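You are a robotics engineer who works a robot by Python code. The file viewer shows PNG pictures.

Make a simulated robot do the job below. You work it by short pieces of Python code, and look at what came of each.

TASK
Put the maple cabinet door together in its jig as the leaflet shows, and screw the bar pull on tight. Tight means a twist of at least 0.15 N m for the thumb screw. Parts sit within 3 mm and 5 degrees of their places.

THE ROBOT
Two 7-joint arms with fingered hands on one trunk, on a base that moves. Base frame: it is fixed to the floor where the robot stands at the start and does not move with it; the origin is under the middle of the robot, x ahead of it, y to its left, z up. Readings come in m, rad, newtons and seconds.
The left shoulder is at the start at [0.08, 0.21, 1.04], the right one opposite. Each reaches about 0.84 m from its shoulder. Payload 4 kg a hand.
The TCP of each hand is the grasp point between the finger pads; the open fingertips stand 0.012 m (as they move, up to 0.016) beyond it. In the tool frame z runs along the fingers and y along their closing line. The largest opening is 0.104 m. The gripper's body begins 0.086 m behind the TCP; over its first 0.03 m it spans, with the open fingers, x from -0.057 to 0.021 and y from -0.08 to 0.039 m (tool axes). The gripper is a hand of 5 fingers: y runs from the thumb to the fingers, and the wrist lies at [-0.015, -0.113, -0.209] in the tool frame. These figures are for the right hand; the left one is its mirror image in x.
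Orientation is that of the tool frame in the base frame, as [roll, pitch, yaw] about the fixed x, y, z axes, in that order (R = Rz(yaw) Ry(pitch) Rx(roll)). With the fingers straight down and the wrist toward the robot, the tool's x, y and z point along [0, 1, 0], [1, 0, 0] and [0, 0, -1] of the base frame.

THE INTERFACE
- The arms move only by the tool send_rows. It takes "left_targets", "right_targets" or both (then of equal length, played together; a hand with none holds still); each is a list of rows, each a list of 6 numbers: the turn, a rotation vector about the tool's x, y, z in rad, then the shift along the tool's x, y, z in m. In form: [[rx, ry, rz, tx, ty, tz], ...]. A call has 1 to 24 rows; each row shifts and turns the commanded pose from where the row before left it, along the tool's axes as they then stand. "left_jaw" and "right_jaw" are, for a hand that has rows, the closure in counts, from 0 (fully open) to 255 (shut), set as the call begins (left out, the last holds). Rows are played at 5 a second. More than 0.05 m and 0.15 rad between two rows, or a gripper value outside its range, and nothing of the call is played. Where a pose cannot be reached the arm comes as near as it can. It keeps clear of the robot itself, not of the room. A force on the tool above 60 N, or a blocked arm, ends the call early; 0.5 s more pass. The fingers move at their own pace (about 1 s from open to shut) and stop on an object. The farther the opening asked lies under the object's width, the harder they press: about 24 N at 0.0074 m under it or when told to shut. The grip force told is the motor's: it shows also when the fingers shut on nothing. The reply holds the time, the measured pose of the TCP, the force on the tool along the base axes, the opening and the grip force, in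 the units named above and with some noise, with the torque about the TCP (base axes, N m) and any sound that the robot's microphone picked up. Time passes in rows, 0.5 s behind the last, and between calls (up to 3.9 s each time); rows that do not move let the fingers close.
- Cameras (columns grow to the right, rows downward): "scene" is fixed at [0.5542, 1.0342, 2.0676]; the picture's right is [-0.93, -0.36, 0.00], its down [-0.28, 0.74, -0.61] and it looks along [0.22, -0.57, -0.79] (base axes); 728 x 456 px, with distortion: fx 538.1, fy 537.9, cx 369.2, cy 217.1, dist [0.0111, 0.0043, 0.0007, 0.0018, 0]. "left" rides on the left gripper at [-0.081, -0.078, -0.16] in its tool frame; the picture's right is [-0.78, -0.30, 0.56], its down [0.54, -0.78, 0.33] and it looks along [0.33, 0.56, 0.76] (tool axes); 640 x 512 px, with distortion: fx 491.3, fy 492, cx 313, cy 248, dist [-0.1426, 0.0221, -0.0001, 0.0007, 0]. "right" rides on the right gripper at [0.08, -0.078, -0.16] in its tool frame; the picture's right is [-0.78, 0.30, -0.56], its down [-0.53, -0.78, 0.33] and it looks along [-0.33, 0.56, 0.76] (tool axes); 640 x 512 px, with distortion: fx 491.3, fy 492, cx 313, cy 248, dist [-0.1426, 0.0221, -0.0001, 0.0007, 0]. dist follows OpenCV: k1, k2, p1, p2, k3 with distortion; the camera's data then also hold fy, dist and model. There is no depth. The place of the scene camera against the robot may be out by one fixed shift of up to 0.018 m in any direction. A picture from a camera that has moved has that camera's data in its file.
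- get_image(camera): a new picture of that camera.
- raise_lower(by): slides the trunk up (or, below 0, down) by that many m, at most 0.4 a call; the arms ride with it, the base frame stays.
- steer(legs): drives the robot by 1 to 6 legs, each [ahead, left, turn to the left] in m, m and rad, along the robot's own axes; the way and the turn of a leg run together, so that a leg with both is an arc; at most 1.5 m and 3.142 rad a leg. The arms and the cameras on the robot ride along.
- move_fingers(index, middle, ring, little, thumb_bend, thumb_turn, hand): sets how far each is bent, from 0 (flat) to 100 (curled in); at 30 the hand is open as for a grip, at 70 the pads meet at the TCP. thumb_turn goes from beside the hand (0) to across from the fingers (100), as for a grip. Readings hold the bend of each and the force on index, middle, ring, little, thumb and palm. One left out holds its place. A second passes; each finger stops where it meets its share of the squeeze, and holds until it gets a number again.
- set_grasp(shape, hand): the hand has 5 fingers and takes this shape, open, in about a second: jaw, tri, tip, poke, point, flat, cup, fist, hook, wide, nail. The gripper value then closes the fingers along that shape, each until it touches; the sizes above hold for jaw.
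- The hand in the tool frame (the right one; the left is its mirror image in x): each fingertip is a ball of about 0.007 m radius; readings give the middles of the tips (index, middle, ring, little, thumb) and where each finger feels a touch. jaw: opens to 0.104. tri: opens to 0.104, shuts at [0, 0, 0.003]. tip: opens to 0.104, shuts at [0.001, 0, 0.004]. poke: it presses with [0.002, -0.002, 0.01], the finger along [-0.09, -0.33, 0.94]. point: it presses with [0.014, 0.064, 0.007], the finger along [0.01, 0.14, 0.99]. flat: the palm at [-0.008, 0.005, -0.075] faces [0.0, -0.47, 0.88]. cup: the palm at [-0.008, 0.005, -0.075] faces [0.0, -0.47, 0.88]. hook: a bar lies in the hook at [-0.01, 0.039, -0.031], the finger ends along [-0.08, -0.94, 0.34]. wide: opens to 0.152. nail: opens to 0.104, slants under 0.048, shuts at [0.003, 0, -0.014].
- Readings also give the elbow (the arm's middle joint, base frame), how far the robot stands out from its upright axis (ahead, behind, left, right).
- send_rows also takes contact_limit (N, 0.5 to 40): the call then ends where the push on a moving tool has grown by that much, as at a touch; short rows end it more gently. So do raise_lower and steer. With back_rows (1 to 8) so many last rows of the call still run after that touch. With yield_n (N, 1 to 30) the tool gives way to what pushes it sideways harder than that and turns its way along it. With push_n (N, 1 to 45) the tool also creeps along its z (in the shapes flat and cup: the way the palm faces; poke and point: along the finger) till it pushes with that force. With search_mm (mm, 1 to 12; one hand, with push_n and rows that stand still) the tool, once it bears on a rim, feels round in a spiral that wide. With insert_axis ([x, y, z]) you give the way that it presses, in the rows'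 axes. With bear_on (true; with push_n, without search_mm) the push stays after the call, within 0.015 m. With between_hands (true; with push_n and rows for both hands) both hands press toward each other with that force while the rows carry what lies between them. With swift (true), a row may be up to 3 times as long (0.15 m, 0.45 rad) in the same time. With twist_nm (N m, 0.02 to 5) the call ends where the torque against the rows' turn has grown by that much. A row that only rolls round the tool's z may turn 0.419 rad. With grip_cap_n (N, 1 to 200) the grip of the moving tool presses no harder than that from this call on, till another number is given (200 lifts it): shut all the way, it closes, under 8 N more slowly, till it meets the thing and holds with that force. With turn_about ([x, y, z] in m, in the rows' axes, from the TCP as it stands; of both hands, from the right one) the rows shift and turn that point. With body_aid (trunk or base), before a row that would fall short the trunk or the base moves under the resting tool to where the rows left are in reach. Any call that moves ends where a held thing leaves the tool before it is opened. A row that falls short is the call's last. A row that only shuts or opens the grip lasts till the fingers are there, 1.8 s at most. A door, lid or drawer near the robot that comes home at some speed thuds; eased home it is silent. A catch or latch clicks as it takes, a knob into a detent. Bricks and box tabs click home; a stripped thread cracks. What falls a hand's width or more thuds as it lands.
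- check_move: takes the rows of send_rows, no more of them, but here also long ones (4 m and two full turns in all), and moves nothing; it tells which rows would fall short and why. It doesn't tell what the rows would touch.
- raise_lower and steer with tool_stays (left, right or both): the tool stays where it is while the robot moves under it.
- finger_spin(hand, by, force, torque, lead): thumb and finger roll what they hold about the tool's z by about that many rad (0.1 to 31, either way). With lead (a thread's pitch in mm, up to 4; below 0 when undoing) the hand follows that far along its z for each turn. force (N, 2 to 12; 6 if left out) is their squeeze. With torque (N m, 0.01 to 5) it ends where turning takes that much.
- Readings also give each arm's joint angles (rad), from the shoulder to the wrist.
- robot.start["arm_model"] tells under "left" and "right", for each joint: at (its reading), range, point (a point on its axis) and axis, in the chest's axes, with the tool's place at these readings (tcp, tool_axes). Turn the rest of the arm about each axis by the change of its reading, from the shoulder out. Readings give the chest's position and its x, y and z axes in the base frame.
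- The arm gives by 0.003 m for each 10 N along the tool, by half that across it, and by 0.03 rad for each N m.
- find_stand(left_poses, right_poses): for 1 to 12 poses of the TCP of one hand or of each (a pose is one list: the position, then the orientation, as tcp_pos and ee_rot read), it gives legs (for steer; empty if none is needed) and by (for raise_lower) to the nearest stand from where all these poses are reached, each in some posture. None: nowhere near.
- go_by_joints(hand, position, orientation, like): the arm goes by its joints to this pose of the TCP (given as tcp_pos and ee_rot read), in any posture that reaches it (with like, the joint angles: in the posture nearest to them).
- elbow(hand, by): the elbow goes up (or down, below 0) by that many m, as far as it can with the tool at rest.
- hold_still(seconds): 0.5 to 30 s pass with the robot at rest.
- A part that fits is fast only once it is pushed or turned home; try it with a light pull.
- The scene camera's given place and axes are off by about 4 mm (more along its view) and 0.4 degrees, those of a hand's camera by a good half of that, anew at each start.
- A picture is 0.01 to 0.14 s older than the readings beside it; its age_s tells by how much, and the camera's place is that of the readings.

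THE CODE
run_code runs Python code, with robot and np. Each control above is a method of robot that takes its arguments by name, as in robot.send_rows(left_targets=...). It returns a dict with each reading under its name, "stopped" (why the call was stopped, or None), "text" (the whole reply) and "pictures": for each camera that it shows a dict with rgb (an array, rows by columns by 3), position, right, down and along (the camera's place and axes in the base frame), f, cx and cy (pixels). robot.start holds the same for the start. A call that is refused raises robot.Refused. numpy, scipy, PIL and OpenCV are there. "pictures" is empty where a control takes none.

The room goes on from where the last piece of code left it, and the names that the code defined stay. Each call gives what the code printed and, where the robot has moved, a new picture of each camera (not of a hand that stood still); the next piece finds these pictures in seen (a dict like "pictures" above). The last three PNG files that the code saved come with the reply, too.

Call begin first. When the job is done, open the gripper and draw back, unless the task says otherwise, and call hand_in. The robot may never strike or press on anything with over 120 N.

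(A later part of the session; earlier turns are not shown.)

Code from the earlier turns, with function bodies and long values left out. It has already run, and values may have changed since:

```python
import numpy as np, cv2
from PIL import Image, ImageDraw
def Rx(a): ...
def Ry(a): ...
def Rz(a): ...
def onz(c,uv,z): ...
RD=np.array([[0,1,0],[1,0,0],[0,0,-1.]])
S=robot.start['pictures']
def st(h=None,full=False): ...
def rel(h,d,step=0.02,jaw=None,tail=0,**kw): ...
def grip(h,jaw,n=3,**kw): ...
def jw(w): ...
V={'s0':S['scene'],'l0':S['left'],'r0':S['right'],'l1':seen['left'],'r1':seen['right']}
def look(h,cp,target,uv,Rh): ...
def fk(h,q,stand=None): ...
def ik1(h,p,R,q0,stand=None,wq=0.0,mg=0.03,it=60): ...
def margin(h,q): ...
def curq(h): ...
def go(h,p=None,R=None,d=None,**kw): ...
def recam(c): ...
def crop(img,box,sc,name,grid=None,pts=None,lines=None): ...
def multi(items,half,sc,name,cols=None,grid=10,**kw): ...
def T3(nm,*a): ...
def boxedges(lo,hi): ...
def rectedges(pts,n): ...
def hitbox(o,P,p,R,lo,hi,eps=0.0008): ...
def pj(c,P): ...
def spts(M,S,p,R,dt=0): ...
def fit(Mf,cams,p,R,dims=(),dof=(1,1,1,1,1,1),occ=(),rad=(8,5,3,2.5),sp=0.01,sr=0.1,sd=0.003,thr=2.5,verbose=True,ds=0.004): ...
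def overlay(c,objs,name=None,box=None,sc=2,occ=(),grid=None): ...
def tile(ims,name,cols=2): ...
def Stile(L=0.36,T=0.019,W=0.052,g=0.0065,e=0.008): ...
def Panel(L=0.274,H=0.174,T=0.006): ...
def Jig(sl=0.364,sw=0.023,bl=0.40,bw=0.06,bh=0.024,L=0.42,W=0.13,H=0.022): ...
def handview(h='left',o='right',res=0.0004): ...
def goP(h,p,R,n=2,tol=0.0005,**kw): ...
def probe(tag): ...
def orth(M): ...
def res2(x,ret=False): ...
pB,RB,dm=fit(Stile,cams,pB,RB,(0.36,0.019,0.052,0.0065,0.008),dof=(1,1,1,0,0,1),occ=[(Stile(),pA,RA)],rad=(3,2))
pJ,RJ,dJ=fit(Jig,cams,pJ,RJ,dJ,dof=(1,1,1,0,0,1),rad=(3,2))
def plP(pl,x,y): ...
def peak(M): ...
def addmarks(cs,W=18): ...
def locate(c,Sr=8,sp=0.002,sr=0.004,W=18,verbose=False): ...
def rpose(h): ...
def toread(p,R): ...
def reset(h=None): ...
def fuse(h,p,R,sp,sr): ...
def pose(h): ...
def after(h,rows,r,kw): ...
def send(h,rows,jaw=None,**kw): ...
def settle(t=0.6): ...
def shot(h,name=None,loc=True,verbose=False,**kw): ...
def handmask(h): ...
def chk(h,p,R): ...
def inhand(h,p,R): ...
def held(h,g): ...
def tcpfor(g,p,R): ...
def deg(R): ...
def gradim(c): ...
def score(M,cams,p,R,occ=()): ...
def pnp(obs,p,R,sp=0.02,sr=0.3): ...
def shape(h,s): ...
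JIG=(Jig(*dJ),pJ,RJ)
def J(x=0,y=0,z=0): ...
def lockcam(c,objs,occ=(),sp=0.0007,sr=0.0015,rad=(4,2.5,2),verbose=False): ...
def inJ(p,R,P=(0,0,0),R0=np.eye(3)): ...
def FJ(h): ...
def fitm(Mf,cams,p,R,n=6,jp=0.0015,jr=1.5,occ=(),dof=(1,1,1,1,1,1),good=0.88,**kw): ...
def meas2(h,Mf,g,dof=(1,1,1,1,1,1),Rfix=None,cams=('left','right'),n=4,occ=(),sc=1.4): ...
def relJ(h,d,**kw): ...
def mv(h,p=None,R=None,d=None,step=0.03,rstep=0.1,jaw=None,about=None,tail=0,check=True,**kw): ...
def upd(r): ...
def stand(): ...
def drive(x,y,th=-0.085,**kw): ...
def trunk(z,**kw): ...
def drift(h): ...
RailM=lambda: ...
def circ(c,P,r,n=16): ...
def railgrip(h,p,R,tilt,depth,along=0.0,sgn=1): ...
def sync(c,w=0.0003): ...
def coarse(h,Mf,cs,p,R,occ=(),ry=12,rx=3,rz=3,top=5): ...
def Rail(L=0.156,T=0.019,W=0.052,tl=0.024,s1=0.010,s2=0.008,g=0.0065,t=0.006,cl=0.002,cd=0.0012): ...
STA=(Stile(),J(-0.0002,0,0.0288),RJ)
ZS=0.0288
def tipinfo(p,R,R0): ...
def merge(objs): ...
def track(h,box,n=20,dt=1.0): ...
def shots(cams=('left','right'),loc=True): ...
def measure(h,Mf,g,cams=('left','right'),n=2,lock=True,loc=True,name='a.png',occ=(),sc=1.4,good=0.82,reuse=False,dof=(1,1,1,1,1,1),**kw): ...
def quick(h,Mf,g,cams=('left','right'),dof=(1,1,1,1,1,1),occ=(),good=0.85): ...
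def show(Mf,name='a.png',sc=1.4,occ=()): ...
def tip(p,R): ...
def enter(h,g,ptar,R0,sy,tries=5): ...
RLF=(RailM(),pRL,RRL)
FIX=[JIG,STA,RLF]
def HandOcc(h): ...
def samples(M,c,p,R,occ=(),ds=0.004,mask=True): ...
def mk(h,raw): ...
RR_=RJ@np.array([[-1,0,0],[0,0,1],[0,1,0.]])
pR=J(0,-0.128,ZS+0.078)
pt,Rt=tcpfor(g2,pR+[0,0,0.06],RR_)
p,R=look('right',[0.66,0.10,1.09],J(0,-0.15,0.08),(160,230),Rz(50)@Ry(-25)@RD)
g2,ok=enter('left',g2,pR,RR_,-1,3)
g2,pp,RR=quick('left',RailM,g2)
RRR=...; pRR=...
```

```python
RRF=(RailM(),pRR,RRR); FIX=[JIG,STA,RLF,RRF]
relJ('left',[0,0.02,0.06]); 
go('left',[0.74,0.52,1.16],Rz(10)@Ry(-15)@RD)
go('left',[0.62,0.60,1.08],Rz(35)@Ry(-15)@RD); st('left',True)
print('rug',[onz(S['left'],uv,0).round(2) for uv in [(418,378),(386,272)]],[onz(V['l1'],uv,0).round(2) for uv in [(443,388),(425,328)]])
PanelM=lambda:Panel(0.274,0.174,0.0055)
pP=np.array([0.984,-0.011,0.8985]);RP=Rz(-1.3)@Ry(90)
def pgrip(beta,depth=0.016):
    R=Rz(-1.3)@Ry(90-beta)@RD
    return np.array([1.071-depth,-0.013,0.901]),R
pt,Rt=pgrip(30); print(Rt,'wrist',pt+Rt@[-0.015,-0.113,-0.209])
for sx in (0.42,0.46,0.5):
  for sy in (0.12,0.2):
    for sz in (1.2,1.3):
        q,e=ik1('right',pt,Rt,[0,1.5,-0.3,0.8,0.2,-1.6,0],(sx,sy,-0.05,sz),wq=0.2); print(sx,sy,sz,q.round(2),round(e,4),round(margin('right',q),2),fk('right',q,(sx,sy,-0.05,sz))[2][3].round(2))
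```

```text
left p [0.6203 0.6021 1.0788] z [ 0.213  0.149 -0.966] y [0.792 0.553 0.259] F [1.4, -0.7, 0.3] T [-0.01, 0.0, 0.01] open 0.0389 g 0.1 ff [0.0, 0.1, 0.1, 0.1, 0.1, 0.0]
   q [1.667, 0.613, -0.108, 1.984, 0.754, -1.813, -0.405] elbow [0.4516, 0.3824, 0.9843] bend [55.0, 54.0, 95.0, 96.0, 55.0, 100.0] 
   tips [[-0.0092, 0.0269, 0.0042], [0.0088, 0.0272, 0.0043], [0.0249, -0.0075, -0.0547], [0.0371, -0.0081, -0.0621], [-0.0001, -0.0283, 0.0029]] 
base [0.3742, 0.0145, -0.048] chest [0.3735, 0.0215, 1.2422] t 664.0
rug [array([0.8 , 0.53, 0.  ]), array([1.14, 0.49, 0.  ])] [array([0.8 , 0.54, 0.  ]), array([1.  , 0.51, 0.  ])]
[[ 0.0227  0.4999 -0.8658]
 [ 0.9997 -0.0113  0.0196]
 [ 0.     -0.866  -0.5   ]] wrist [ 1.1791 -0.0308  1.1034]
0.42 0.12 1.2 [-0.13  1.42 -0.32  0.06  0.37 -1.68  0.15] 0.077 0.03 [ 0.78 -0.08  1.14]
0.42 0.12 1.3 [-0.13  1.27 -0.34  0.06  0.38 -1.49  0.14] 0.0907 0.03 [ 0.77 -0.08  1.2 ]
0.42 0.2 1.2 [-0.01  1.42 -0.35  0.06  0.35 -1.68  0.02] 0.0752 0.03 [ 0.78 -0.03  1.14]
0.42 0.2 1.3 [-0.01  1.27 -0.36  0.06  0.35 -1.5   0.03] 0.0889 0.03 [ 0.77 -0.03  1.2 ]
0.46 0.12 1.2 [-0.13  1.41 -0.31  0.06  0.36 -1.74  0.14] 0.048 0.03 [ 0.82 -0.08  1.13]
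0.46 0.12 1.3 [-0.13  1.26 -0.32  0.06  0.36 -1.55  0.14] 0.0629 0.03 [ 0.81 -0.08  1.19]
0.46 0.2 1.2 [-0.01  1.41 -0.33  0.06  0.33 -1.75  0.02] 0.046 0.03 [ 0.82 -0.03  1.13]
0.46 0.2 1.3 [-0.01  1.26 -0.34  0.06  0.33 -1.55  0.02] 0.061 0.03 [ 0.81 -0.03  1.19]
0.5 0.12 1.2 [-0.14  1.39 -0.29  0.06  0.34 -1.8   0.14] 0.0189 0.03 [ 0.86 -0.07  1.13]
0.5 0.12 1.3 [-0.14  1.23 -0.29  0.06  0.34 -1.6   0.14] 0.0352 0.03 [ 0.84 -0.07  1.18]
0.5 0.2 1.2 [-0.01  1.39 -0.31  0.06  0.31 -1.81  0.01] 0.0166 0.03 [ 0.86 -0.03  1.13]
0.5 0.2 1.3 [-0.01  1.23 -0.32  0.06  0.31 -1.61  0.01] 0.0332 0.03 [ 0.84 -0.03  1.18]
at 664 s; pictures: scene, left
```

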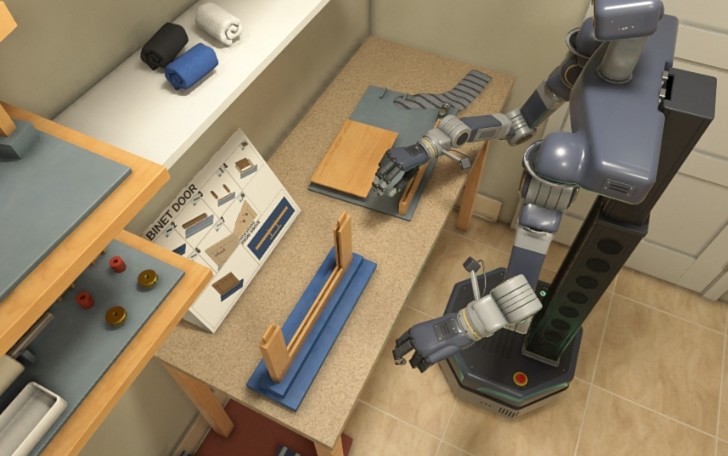

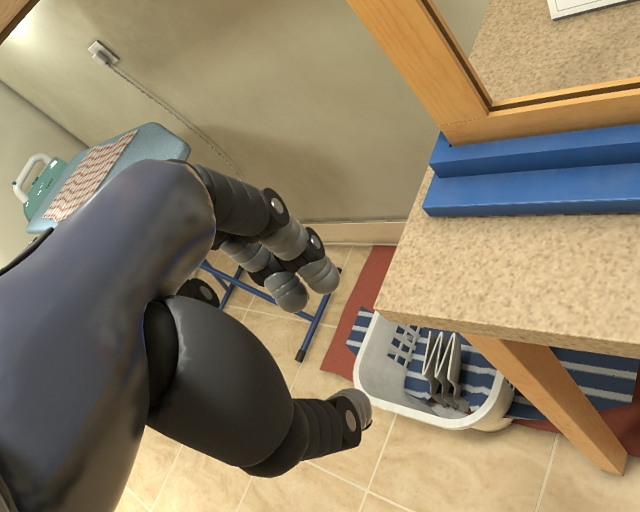

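```python
FIX=[JIG,STA,RLF,RRF]
go('right',[0.80,0.0,1.05],Rz(10)@Ry(-10)@RD)
grip('right',jw(0.034),3)
Rg=RB@RD; pg=pB+RB@np.array([0,0,-0.0125])
go('right',pg+[0,0,0.045],Rg)
go('left',[0.72,0.45,1.10],Rz(-10)@Ry(-20)@RD)
p,R=look('left',[0.62,0.36,1.10],[0.79,0.0,0.93],(470,230),Rz(-65)@Ry(-25)@RD); print(p,chk('left',p,R)); go('left',p,R)
cs=shots(); pB,RB=fitm(Stile,cs,pB,RB,n=2,dof=(1,1,1,1,0,1)); print(deg(RB))
tile([overlay(c,[(Stile(),pB,RB)],sc=1.4) for c in cs],'a.png')
for h,R in (('right',Rx(90)@RD),('left',Rx(-90)@RD)):
    for x in (0.76,0.82):
        q,e=ik1(h,[x,0.02,1.16],R,curq(h),wq=0.2); print(h,x,q.round(2),e,fk(h,q)[2][3].round(2))
```

```text
[0.7537 0.2411 1.0239] every row is in reach
fitm p [ 0.7878 -0.0474  0.9234] dp [-0.1  0.6  0.5] dR(base) [-0.53  0.01 -0.04] scores [0.991, 0.991, 0.991, 0.991, 0.991] 0.991
[-0.53  0.   -1.14]
right 0.76 [ 0.2   0.01 -0.28  2.23  1.11 -1.06  0.79] 2.299972214201355e-05 [ 0.42 -0.2   0.94]
right 0.82 [ 0.14  0.21 -0.23  2.03  1.14 -1.02  0.8 ] 7.541846428522764e-06 [ 0.48 -0.21  0.95]
left 0.76 [ 0.77 -0.09 -0.67  2.3   1.14 -1.14  0.74] 2.2275144435896023e-07 [0.42 0.21 0.95]
left 0.82 [ 0.77  0.19 -0.77  2.1   1.19 -0.98  0.83] 1.1484146683877618e-05 [0.48 0.26 0.95]
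at 676 s; pictures: scene, right, left, a.png
```

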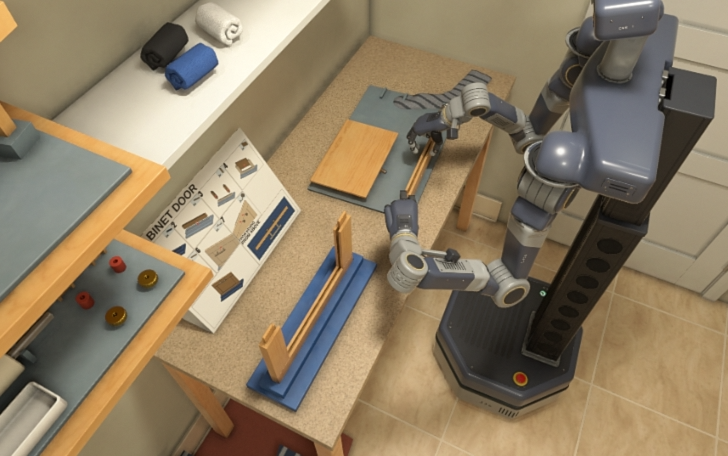

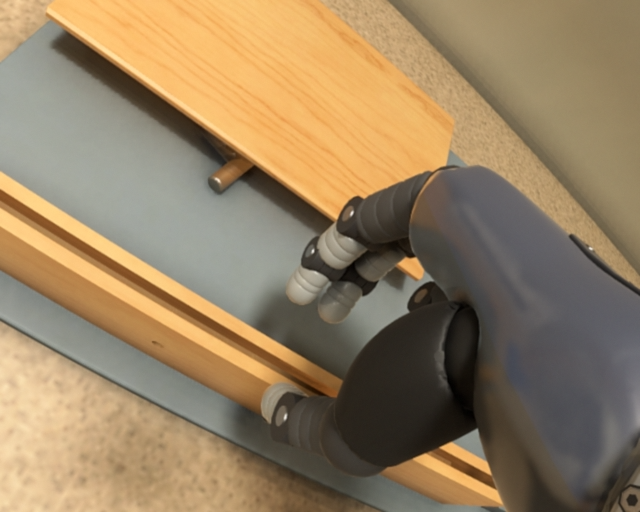

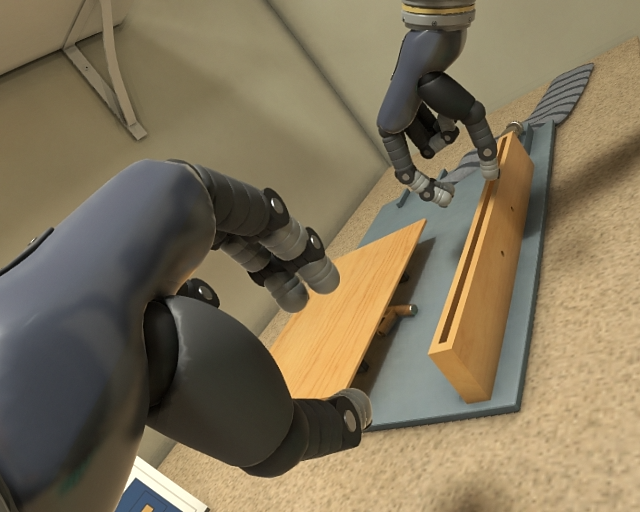

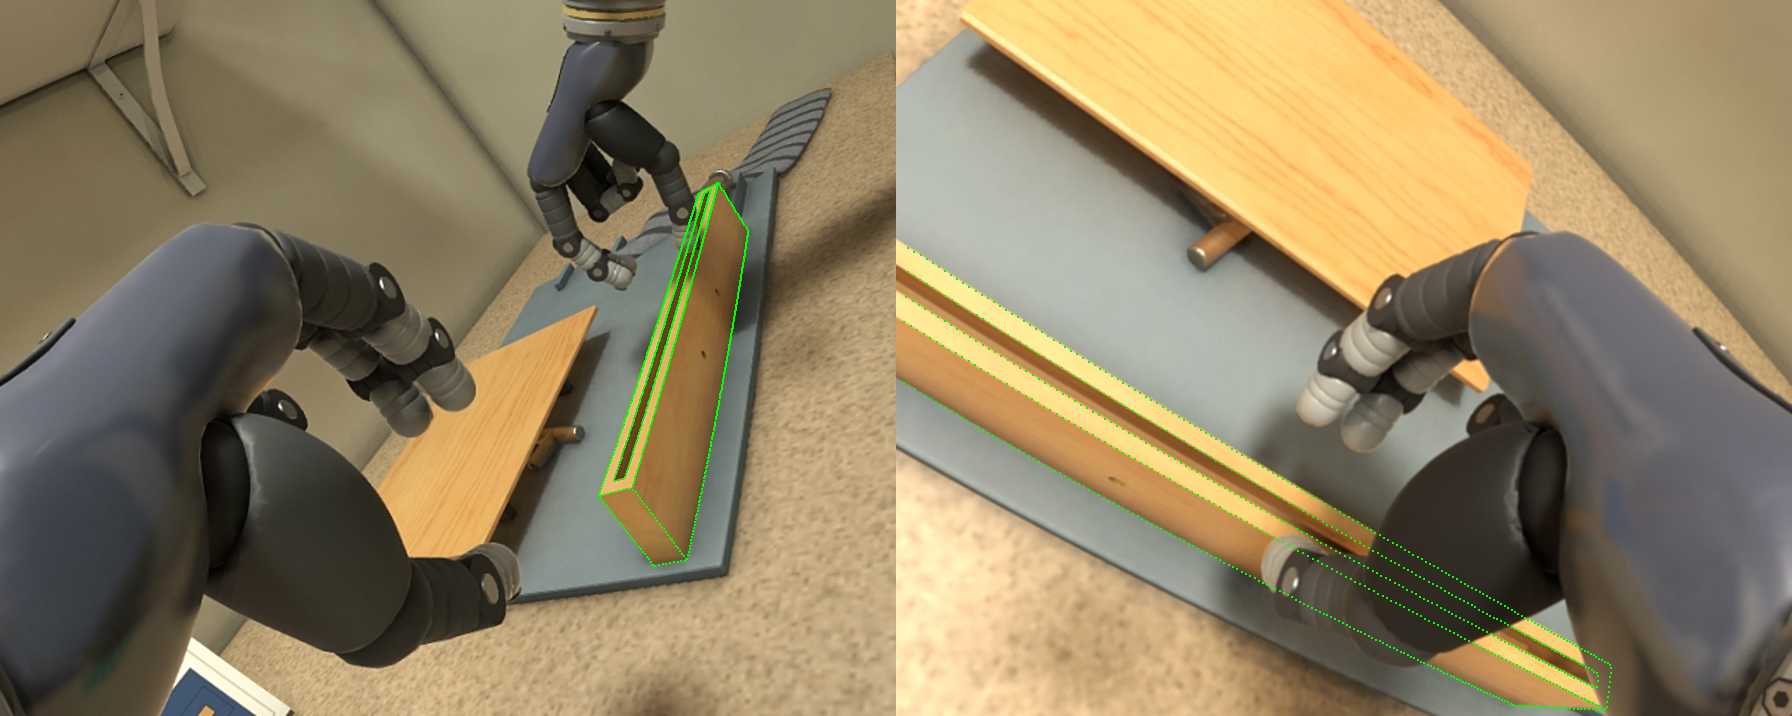

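```python
import inspect
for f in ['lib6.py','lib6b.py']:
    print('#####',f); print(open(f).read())
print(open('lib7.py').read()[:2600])
for k in ('scene','left','right'):
    c=shot(k); Image.fromarray(c['rgb']).save(k+'.png')
st('right',True)
```

```text
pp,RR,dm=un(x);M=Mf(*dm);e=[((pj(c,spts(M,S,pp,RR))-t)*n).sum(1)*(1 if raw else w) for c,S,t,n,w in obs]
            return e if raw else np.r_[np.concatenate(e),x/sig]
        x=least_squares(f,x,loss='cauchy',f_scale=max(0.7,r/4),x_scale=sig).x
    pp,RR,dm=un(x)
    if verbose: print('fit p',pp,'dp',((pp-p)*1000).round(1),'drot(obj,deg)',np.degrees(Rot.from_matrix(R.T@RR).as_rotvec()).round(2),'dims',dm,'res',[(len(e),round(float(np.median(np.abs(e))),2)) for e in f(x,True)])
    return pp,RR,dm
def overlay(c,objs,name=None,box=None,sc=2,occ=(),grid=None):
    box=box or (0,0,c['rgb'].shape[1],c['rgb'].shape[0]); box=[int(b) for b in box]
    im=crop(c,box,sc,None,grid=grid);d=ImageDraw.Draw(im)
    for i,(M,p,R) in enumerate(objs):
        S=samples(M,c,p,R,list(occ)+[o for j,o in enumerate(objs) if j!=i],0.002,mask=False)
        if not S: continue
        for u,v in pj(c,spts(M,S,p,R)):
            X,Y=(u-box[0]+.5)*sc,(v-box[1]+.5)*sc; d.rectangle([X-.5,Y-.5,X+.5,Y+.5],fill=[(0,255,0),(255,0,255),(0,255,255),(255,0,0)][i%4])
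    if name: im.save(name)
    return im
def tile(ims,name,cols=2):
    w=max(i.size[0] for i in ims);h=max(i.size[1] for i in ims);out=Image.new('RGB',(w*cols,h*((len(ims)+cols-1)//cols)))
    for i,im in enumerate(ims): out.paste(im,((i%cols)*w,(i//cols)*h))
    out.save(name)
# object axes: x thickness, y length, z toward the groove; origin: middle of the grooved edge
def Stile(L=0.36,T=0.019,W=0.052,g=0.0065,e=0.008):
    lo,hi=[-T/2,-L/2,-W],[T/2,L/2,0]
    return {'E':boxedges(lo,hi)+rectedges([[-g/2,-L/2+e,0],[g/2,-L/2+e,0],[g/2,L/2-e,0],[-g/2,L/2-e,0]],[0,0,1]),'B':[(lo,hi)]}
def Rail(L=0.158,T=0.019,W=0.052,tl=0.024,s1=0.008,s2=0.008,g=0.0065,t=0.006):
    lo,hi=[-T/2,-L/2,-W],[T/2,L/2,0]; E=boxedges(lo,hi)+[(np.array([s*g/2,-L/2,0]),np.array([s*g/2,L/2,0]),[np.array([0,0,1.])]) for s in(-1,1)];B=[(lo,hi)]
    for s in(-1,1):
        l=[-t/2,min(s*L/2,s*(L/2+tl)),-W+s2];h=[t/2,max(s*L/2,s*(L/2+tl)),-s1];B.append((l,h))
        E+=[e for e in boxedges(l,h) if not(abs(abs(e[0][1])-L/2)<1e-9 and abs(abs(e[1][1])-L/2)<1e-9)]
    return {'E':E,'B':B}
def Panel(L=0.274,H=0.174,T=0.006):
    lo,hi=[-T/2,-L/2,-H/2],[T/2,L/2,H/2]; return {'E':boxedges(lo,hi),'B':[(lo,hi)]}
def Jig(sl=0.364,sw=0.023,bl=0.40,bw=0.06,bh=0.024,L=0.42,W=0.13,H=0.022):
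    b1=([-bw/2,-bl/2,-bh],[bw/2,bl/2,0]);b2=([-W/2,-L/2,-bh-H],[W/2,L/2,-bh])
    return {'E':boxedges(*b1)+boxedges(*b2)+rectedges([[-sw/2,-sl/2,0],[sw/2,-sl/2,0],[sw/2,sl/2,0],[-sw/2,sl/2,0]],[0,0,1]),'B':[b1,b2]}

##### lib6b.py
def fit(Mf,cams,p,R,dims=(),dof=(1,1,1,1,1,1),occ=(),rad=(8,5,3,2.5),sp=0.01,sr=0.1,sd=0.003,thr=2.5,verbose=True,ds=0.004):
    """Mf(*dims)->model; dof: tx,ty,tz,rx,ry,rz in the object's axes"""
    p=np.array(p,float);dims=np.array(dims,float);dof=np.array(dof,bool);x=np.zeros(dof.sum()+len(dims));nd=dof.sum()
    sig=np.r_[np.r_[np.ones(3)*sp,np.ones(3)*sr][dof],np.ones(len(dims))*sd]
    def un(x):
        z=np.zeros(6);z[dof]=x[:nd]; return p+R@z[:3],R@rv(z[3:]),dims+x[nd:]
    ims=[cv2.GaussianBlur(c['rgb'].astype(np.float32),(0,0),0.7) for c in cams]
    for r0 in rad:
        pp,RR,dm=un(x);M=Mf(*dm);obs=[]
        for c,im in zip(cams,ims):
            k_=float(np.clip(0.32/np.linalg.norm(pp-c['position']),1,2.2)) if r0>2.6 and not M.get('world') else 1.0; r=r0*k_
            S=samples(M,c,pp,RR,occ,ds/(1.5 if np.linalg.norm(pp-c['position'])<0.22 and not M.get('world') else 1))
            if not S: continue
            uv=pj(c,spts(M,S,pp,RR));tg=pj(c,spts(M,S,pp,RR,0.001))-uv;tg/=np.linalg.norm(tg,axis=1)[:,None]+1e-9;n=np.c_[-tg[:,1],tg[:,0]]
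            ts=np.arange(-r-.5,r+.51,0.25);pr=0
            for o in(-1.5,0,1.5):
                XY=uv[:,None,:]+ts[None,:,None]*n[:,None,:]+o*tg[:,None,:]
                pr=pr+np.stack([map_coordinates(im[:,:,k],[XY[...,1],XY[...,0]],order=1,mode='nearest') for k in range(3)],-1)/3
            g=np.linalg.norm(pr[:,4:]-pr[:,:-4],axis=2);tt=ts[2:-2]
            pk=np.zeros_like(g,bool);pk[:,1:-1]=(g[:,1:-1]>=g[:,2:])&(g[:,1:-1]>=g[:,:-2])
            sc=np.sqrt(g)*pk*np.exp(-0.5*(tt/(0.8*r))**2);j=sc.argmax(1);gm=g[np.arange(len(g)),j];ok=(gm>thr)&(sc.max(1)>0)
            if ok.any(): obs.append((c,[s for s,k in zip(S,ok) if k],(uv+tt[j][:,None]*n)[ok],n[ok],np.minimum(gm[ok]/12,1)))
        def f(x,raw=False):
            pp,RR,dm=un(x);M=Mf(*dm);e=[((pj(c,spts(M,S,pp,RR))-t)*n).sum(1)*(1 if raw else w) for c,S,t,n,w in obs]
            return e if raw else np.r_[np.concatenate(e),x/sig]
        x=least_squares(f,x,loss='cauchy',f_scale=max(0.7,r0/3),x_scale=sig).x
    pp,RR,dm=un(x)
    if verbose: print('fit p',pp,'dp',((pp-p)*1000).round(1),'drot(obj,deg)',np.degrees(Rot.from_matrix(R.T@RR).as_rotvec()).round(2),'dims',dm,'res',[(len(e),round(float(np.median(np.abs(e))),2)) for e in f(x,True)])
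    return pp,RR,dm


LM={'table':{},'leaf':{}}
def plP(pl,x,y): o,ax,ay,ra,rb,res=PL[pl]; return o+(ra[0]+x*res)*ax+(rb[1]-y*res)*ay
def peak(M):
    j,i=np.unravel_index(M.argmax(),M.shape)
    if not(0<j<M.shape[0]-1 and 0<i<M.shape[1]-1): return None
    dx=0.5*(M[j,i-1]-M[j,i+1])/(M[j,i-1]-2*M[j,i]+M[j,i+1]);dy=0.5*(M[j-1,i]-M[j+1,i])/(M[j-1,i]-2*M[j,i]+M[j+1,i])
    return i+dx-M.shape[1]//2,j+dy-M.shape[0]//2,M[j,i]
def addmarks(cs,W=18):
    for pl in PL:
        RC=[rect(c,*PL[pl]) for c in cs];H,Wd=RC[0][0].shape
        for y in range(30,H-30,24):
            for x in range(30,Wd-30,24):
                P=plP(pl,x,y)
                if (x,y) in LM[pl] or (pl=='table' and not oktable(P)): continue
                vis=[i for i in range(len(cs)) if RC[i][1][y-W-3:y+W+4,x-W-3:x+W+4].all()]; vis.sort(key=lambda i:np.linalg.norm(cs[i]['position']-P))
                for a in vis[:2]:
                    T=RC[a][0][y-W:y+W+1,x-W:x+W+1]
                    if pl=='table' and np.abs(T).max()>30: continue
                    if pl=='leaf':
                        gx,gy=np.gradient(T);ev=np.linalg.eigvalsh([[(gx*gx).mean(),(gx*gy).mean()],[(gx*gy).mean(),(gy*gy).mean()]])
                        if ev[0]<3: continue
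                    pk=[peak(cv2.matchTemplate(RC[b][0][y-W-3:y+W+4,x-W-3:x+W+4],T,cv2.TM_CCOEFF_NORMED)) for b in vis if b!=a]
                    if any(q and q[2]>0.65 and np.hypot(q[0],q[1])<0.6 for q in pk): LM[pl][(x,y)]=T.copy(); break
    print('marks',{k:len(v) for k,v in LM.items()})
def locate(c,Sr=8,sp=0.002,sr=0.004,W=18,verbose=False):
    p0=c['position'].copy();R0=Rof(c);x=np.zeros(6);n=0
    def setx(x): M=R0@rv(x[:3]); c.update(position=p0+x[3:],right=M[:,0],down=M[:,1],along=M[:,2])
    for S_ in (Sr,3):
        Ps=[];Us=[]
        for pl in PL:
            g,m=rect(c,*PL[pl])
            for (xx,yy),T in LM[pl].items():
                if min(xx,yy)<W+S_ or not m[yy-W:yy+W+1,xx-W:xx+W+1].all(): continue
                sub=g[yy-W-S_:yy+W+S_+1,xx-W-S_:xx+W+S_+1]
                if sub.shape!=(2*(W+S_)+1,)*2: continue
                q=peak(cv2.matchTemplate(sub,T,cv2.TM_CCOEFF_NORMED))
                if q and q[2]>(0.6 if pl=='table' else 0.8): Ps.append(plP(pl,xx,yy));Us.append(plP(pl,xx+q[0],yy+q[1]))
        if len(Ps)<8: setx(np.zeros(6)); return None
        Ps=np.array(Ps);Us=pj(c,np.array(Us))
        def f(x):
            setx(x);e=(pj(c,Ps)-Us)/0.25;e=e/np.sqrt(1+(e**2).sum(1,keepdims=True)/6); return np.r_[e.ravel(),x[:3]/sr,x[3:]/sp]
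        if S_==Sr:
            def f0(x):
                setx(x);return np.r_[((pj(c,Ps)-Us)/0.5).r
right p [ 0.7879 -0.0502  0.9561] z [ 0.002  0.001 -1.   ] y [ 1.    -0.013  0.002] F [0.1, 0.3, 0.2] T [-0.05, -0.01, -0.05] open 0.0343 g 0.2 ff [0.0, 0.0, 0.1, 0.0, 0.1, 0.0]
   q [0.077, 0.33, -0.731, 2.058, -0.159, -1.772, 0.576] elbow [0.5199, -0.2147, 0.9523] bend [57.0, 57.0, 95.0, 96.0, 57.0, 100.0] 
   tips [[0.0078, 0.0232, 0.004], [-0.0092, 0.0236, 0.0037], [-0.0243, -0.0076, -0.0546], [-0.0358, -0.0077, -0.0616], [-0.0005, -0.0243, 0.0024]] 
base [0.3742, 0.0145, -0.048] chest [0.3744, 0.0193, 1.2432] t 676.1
at 676 s; pictures: scene.png, left.png, right.png
```

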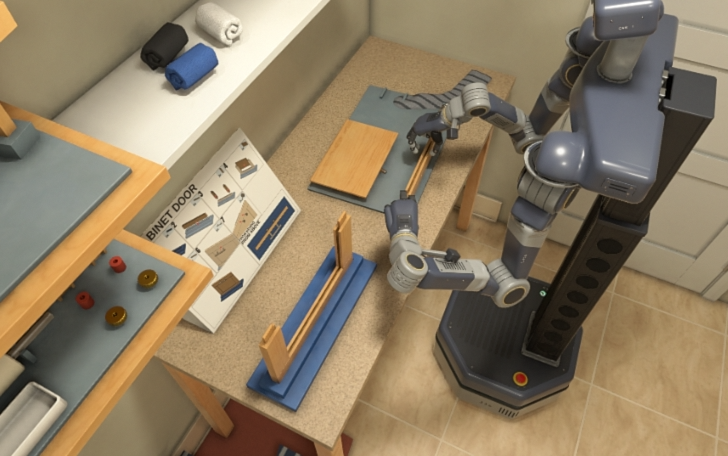

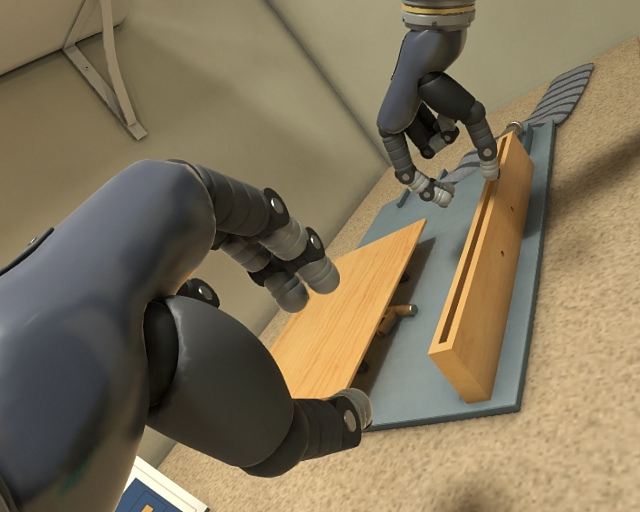

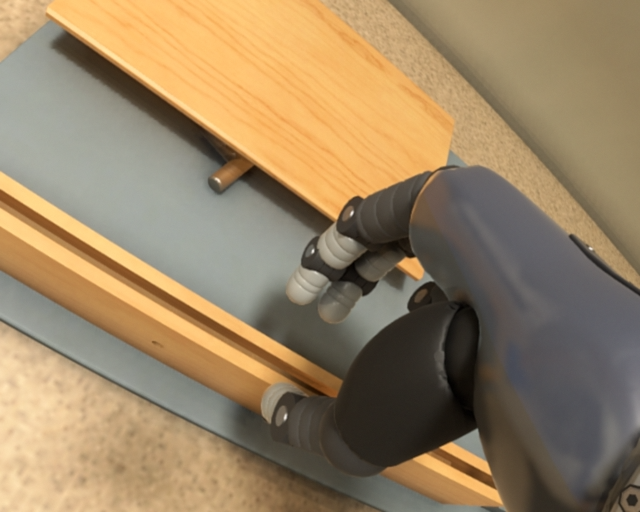

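```python
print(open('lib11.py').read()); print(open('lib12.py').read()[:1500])
print(pB,deg(RB),pg,pose('right')[0]-pg, pP, deg(RP))
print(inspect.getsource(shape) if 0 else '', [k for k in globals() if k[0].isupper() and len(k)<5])
c=shot('right');c2=shot('left')
tile([overlay(c,[(Stile(),pB,RB),(PanelM(),pP,RP)],sc=1.4),overlay(c2,[(Stile(),pB,RB),(PanelM(),pP,RP)],sc=1.4)],'a.png')
```

```text
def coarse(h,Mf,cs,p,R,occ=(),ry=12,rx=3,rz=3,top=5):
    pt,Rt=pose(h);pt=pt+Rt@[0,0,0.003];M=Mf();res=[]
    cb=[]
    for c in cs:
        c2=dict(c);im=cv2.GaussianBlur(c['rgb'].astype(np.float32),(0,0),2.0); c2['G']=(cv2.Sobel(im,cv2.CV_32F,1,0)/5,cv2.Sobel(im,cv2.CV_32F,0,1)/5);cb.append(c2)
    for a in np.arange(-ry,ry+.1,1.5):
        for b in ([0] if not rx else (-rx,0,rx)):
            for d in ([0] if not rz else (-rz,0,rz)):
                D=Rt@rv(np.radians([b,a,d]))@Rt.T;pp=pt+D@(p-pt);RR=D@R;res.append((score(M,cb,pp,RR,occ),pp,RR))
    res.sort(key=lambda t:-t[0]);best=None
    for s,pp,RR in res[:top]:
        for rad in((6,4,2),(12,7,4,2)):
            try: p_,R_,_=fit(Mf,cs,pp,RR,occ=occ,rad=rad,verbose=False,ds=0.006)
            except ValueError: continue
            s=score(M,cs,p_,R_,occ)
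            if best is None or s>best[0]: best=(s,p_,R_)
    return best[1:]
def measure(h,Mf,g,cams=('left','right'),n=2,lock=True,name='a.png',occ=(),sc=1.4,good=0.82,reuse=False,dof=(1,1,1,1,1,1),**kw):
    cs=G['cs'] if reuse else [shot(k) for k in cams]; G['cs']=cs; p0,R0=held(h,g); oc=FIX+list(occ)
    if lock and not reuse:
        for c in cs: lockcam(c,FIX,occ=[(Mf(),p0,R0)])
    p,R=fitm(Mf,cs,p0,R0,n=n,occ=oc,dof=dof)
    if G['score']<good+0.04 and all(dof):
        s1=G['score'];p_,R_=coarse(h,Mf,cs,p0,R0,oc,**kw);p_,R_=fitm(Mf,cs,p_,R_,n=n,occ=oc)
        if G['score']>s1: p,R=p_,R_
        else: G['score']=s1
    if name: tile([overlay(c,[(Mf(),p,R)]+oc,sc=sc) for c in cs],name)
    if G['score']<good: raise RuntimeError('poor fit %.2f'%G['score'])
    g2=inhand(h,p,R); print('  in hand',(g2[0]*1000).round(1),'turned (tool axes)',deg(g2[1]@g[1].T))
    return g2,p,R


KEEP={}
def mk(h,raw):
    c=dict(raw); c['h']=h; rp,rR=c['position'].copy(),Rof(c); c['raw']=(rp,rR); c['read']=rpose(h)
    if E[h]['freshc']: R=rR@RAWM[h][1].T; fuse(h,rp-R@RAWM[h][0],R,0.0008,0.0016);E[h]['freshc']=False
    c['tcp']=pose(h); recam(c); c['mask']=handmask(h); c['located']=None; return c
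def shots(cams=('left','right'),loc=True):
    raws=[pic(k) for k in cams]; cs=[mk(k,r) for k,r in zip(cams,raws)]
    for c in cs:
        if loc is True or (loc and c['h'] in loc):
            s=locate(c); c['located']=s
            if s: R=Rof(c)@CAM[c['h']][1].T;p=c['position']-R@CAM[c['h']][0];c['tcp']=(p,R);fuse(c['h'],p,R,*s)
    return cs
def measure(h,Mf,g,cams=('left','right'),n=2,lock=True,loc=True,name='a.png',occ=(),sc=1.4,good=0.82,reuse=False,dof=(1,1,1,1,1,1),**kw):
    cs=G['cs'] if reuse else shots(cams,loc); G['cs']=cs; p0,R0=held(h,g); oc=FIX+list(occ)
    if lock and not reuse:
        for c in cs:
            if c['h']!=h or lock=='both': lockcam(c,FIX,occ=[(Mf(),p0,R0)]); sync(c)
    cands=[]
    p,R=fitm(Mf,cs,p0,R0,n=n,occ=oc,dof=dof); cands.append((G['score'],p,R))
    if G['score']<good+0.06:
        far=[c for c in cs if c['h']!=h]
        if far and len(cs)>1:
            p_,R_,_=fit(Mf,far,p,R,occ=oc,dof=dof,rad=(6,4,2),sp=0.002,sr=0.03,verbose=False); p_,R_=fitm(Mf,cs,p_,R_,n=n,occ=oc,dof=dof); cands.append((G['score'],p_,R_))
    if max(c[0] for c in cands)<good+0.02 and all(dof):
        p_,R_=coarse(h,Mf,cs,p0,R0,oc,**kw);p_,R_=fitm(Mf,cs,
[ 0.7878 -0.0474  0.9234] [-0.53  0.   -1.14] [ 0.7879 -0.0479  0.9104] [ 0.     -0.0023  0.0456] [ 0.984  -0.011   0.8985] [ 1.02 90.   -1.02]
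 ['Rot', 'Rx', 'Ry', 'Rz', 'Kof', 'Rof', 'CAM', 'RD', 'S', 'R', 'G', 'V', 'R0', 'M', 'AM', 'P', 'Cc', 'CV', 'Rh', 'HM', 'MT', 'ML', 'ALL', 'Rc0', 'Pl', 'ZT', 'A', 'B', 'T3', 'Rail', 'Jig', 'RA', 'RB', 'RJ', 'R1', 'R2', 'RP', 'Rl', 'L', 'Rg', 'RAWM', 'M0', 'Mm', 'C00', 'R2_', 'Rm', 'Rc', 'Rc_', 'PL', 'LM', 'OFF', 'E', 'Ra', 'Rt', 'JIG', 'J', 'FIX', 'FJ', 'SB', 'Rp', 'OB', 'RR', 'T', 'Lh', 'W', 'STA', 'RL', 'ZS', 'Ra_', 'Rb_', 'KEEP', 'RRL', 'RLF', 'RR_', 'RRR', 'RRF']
at 676 s; pictures: a.png
```

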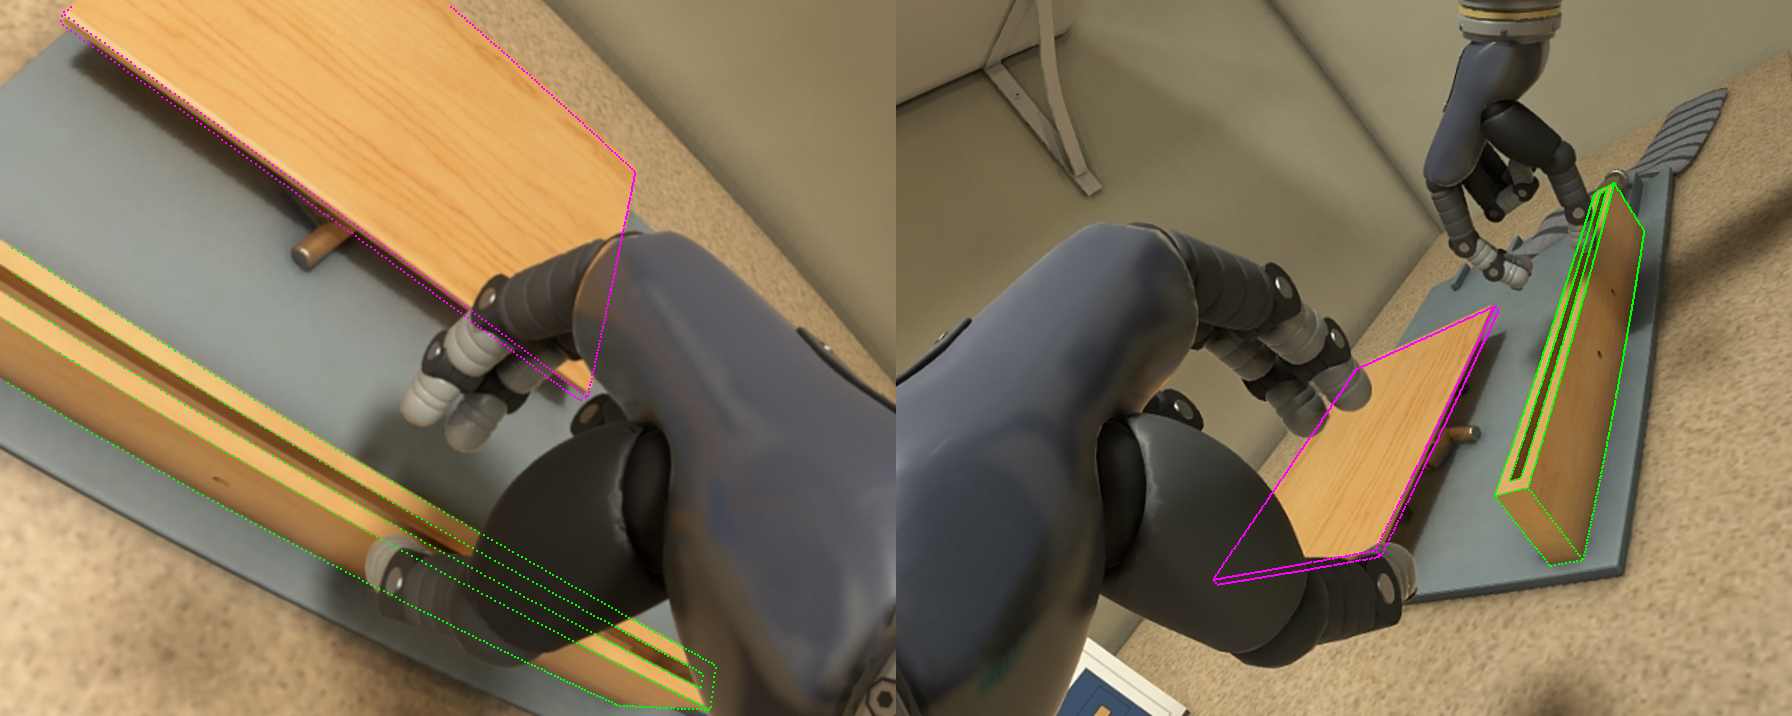

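```python
Rg=RB@RD; pg=pB+RB@np.array([0,0,-0.0125])
go('right',pg+[0,0,0.025],Rg,step=0.01)
go('right',pg,Rg,step=0.008,contact_limit=4)
cs=shots(); st('right',True); print(pose('right')[0]-pg)
tile([overlay(c,[(Stile(),pB,RB)],sc=1.4) for c in cs],'a.png')
```

```text
right p [ 0.788  -0.0468  0.9111] z [ 0.001 -0.01  -1.   ] y [ 1.    -0.02   0.001] F [0.1, -0.2, -0.3] T [-0.01, 0.01, -0.03] open 0.0343 g 0.0 ff [0.0, 0.0, 0.0, 0.1, 0.0, 0.0]
   q [0.099, 0.199, -0.754, 1.983, -0.248, -1.6, 0.576] elbow [0.4861, -0.2146, 0.9452] bend [57.0, 57.0, 95.0, 96.0, 57.0, 100.0] 
   tips [[0.0078, 0.0232, 0.004], [-0.0092, 0.0236, 0.0037], [-0.0243, -0.0076, -0.0546], [-0.0358, -0.0077, -0.0616], [-0.0005, -0.0243, 0.0024]] 
base [0.3742, 0.0145, -0.048] chest [0.3743, 0.0193, 1.2432] t 679.8
[0.0003 0.0007 0.0001]
at 680 s; pictures: scene, right, a.png
```

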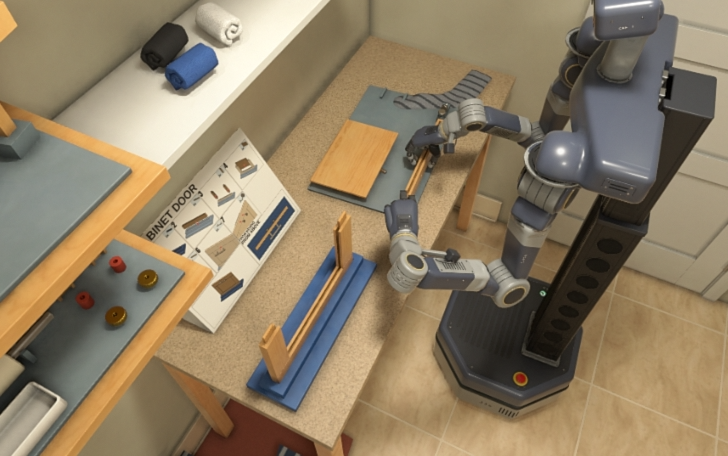

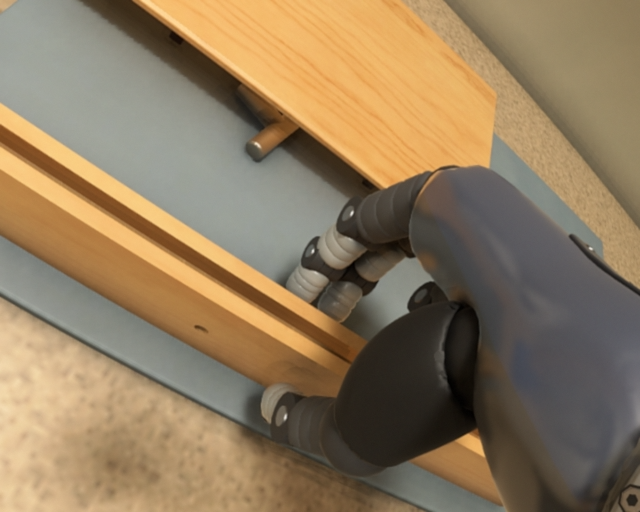

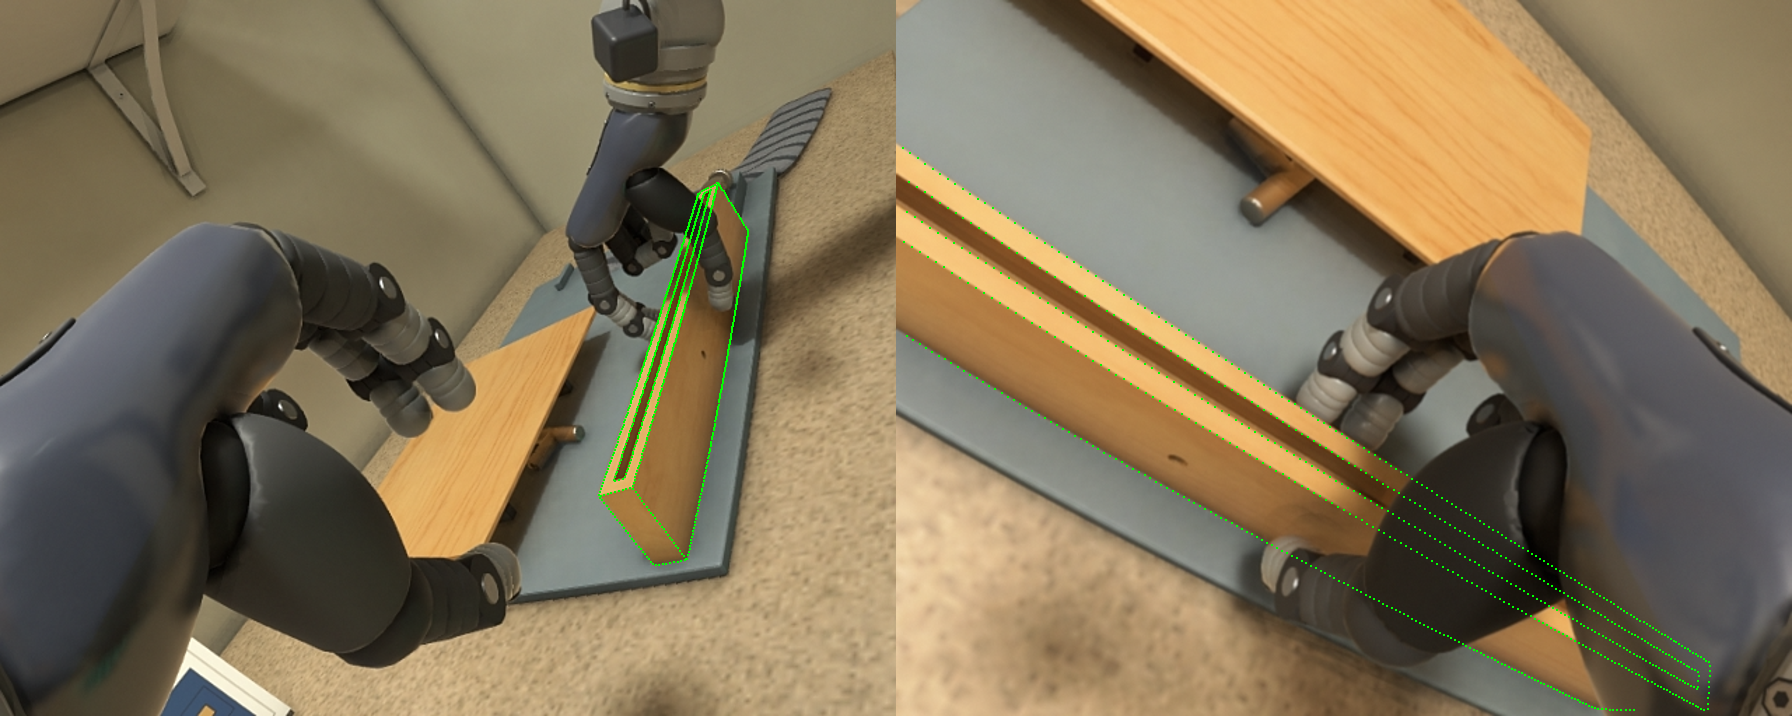

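```python
grip('right',jw(0.023),2); grip('right',255,5); st('right',True)
gB=inhand('right',pB,RB)
rel('right',[0,0,0.015],step=0.005); settle(1.0); st('right')
gB,p,R=measure('right',Stile,gB,lock=False)
print(p,deg(R))
```

```text
right p [ 0.788  -0.0468  0.9111] z [ 0.001 -0.01  -1.   ] y [ 1.    -0.02   0.001] F [-1.3, 0.0, -0.5] T [0.0, -0.02, -0.02] open 0.0119 g 24.1 ff [12.3, 10.9, 0.1, 0.0, 23.2, 0.2]
   q [0.099, 0.197, -0.756, 1.983, -0.25, -1.599, 0.578] elbow [0.4861, -0.2146, 0.9452] bend [65.0, 65.0, 100.0, 100.0, 65.0, 100.0] 
   tips [[0.0083, 0.0133, 0.003], [-0.0085, 0.0137, 0.0041], [-0.0252, -0.006, -0.0653], [-0.0363, -0.0058, -0.0703], [0.0, -0.014, 0.0032]] 
base [0.3742, 0.0145, -0.048] chest [0.3744, 0.0193, 1.2432] t 683.0
right p [ 0.7879 -0.0468  0.9256] z [ 0.001 -0.01  -1.   ] y [ 1.    -0.021  0.002] F [-0.7, -0.6, -2.7] T [0.0, 0.01, 0.03] open 0.0119 g 24.1 ff [12.2, 10.7, 0.0, 0.1, 23.1, 0.0]
fitm p [ 0.7872 -0.0471  0.938 ] dp [-0.6  0.2  0.2] dR(base) [0.13 0.41 0.1 ] scores [0.989, 0.989, 0.989, 0.989, 0.989] 0.989
  score 0.989 in hand [ -0.5  -0.8 -12.6] turned (tool axes) [ 0.42  0.12 -0.11]
[ 0.7872 -0.0471  0.938 ] [-0.41  0.38 -1.08]
at 685 s; pictures: scene, right, a.png
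```

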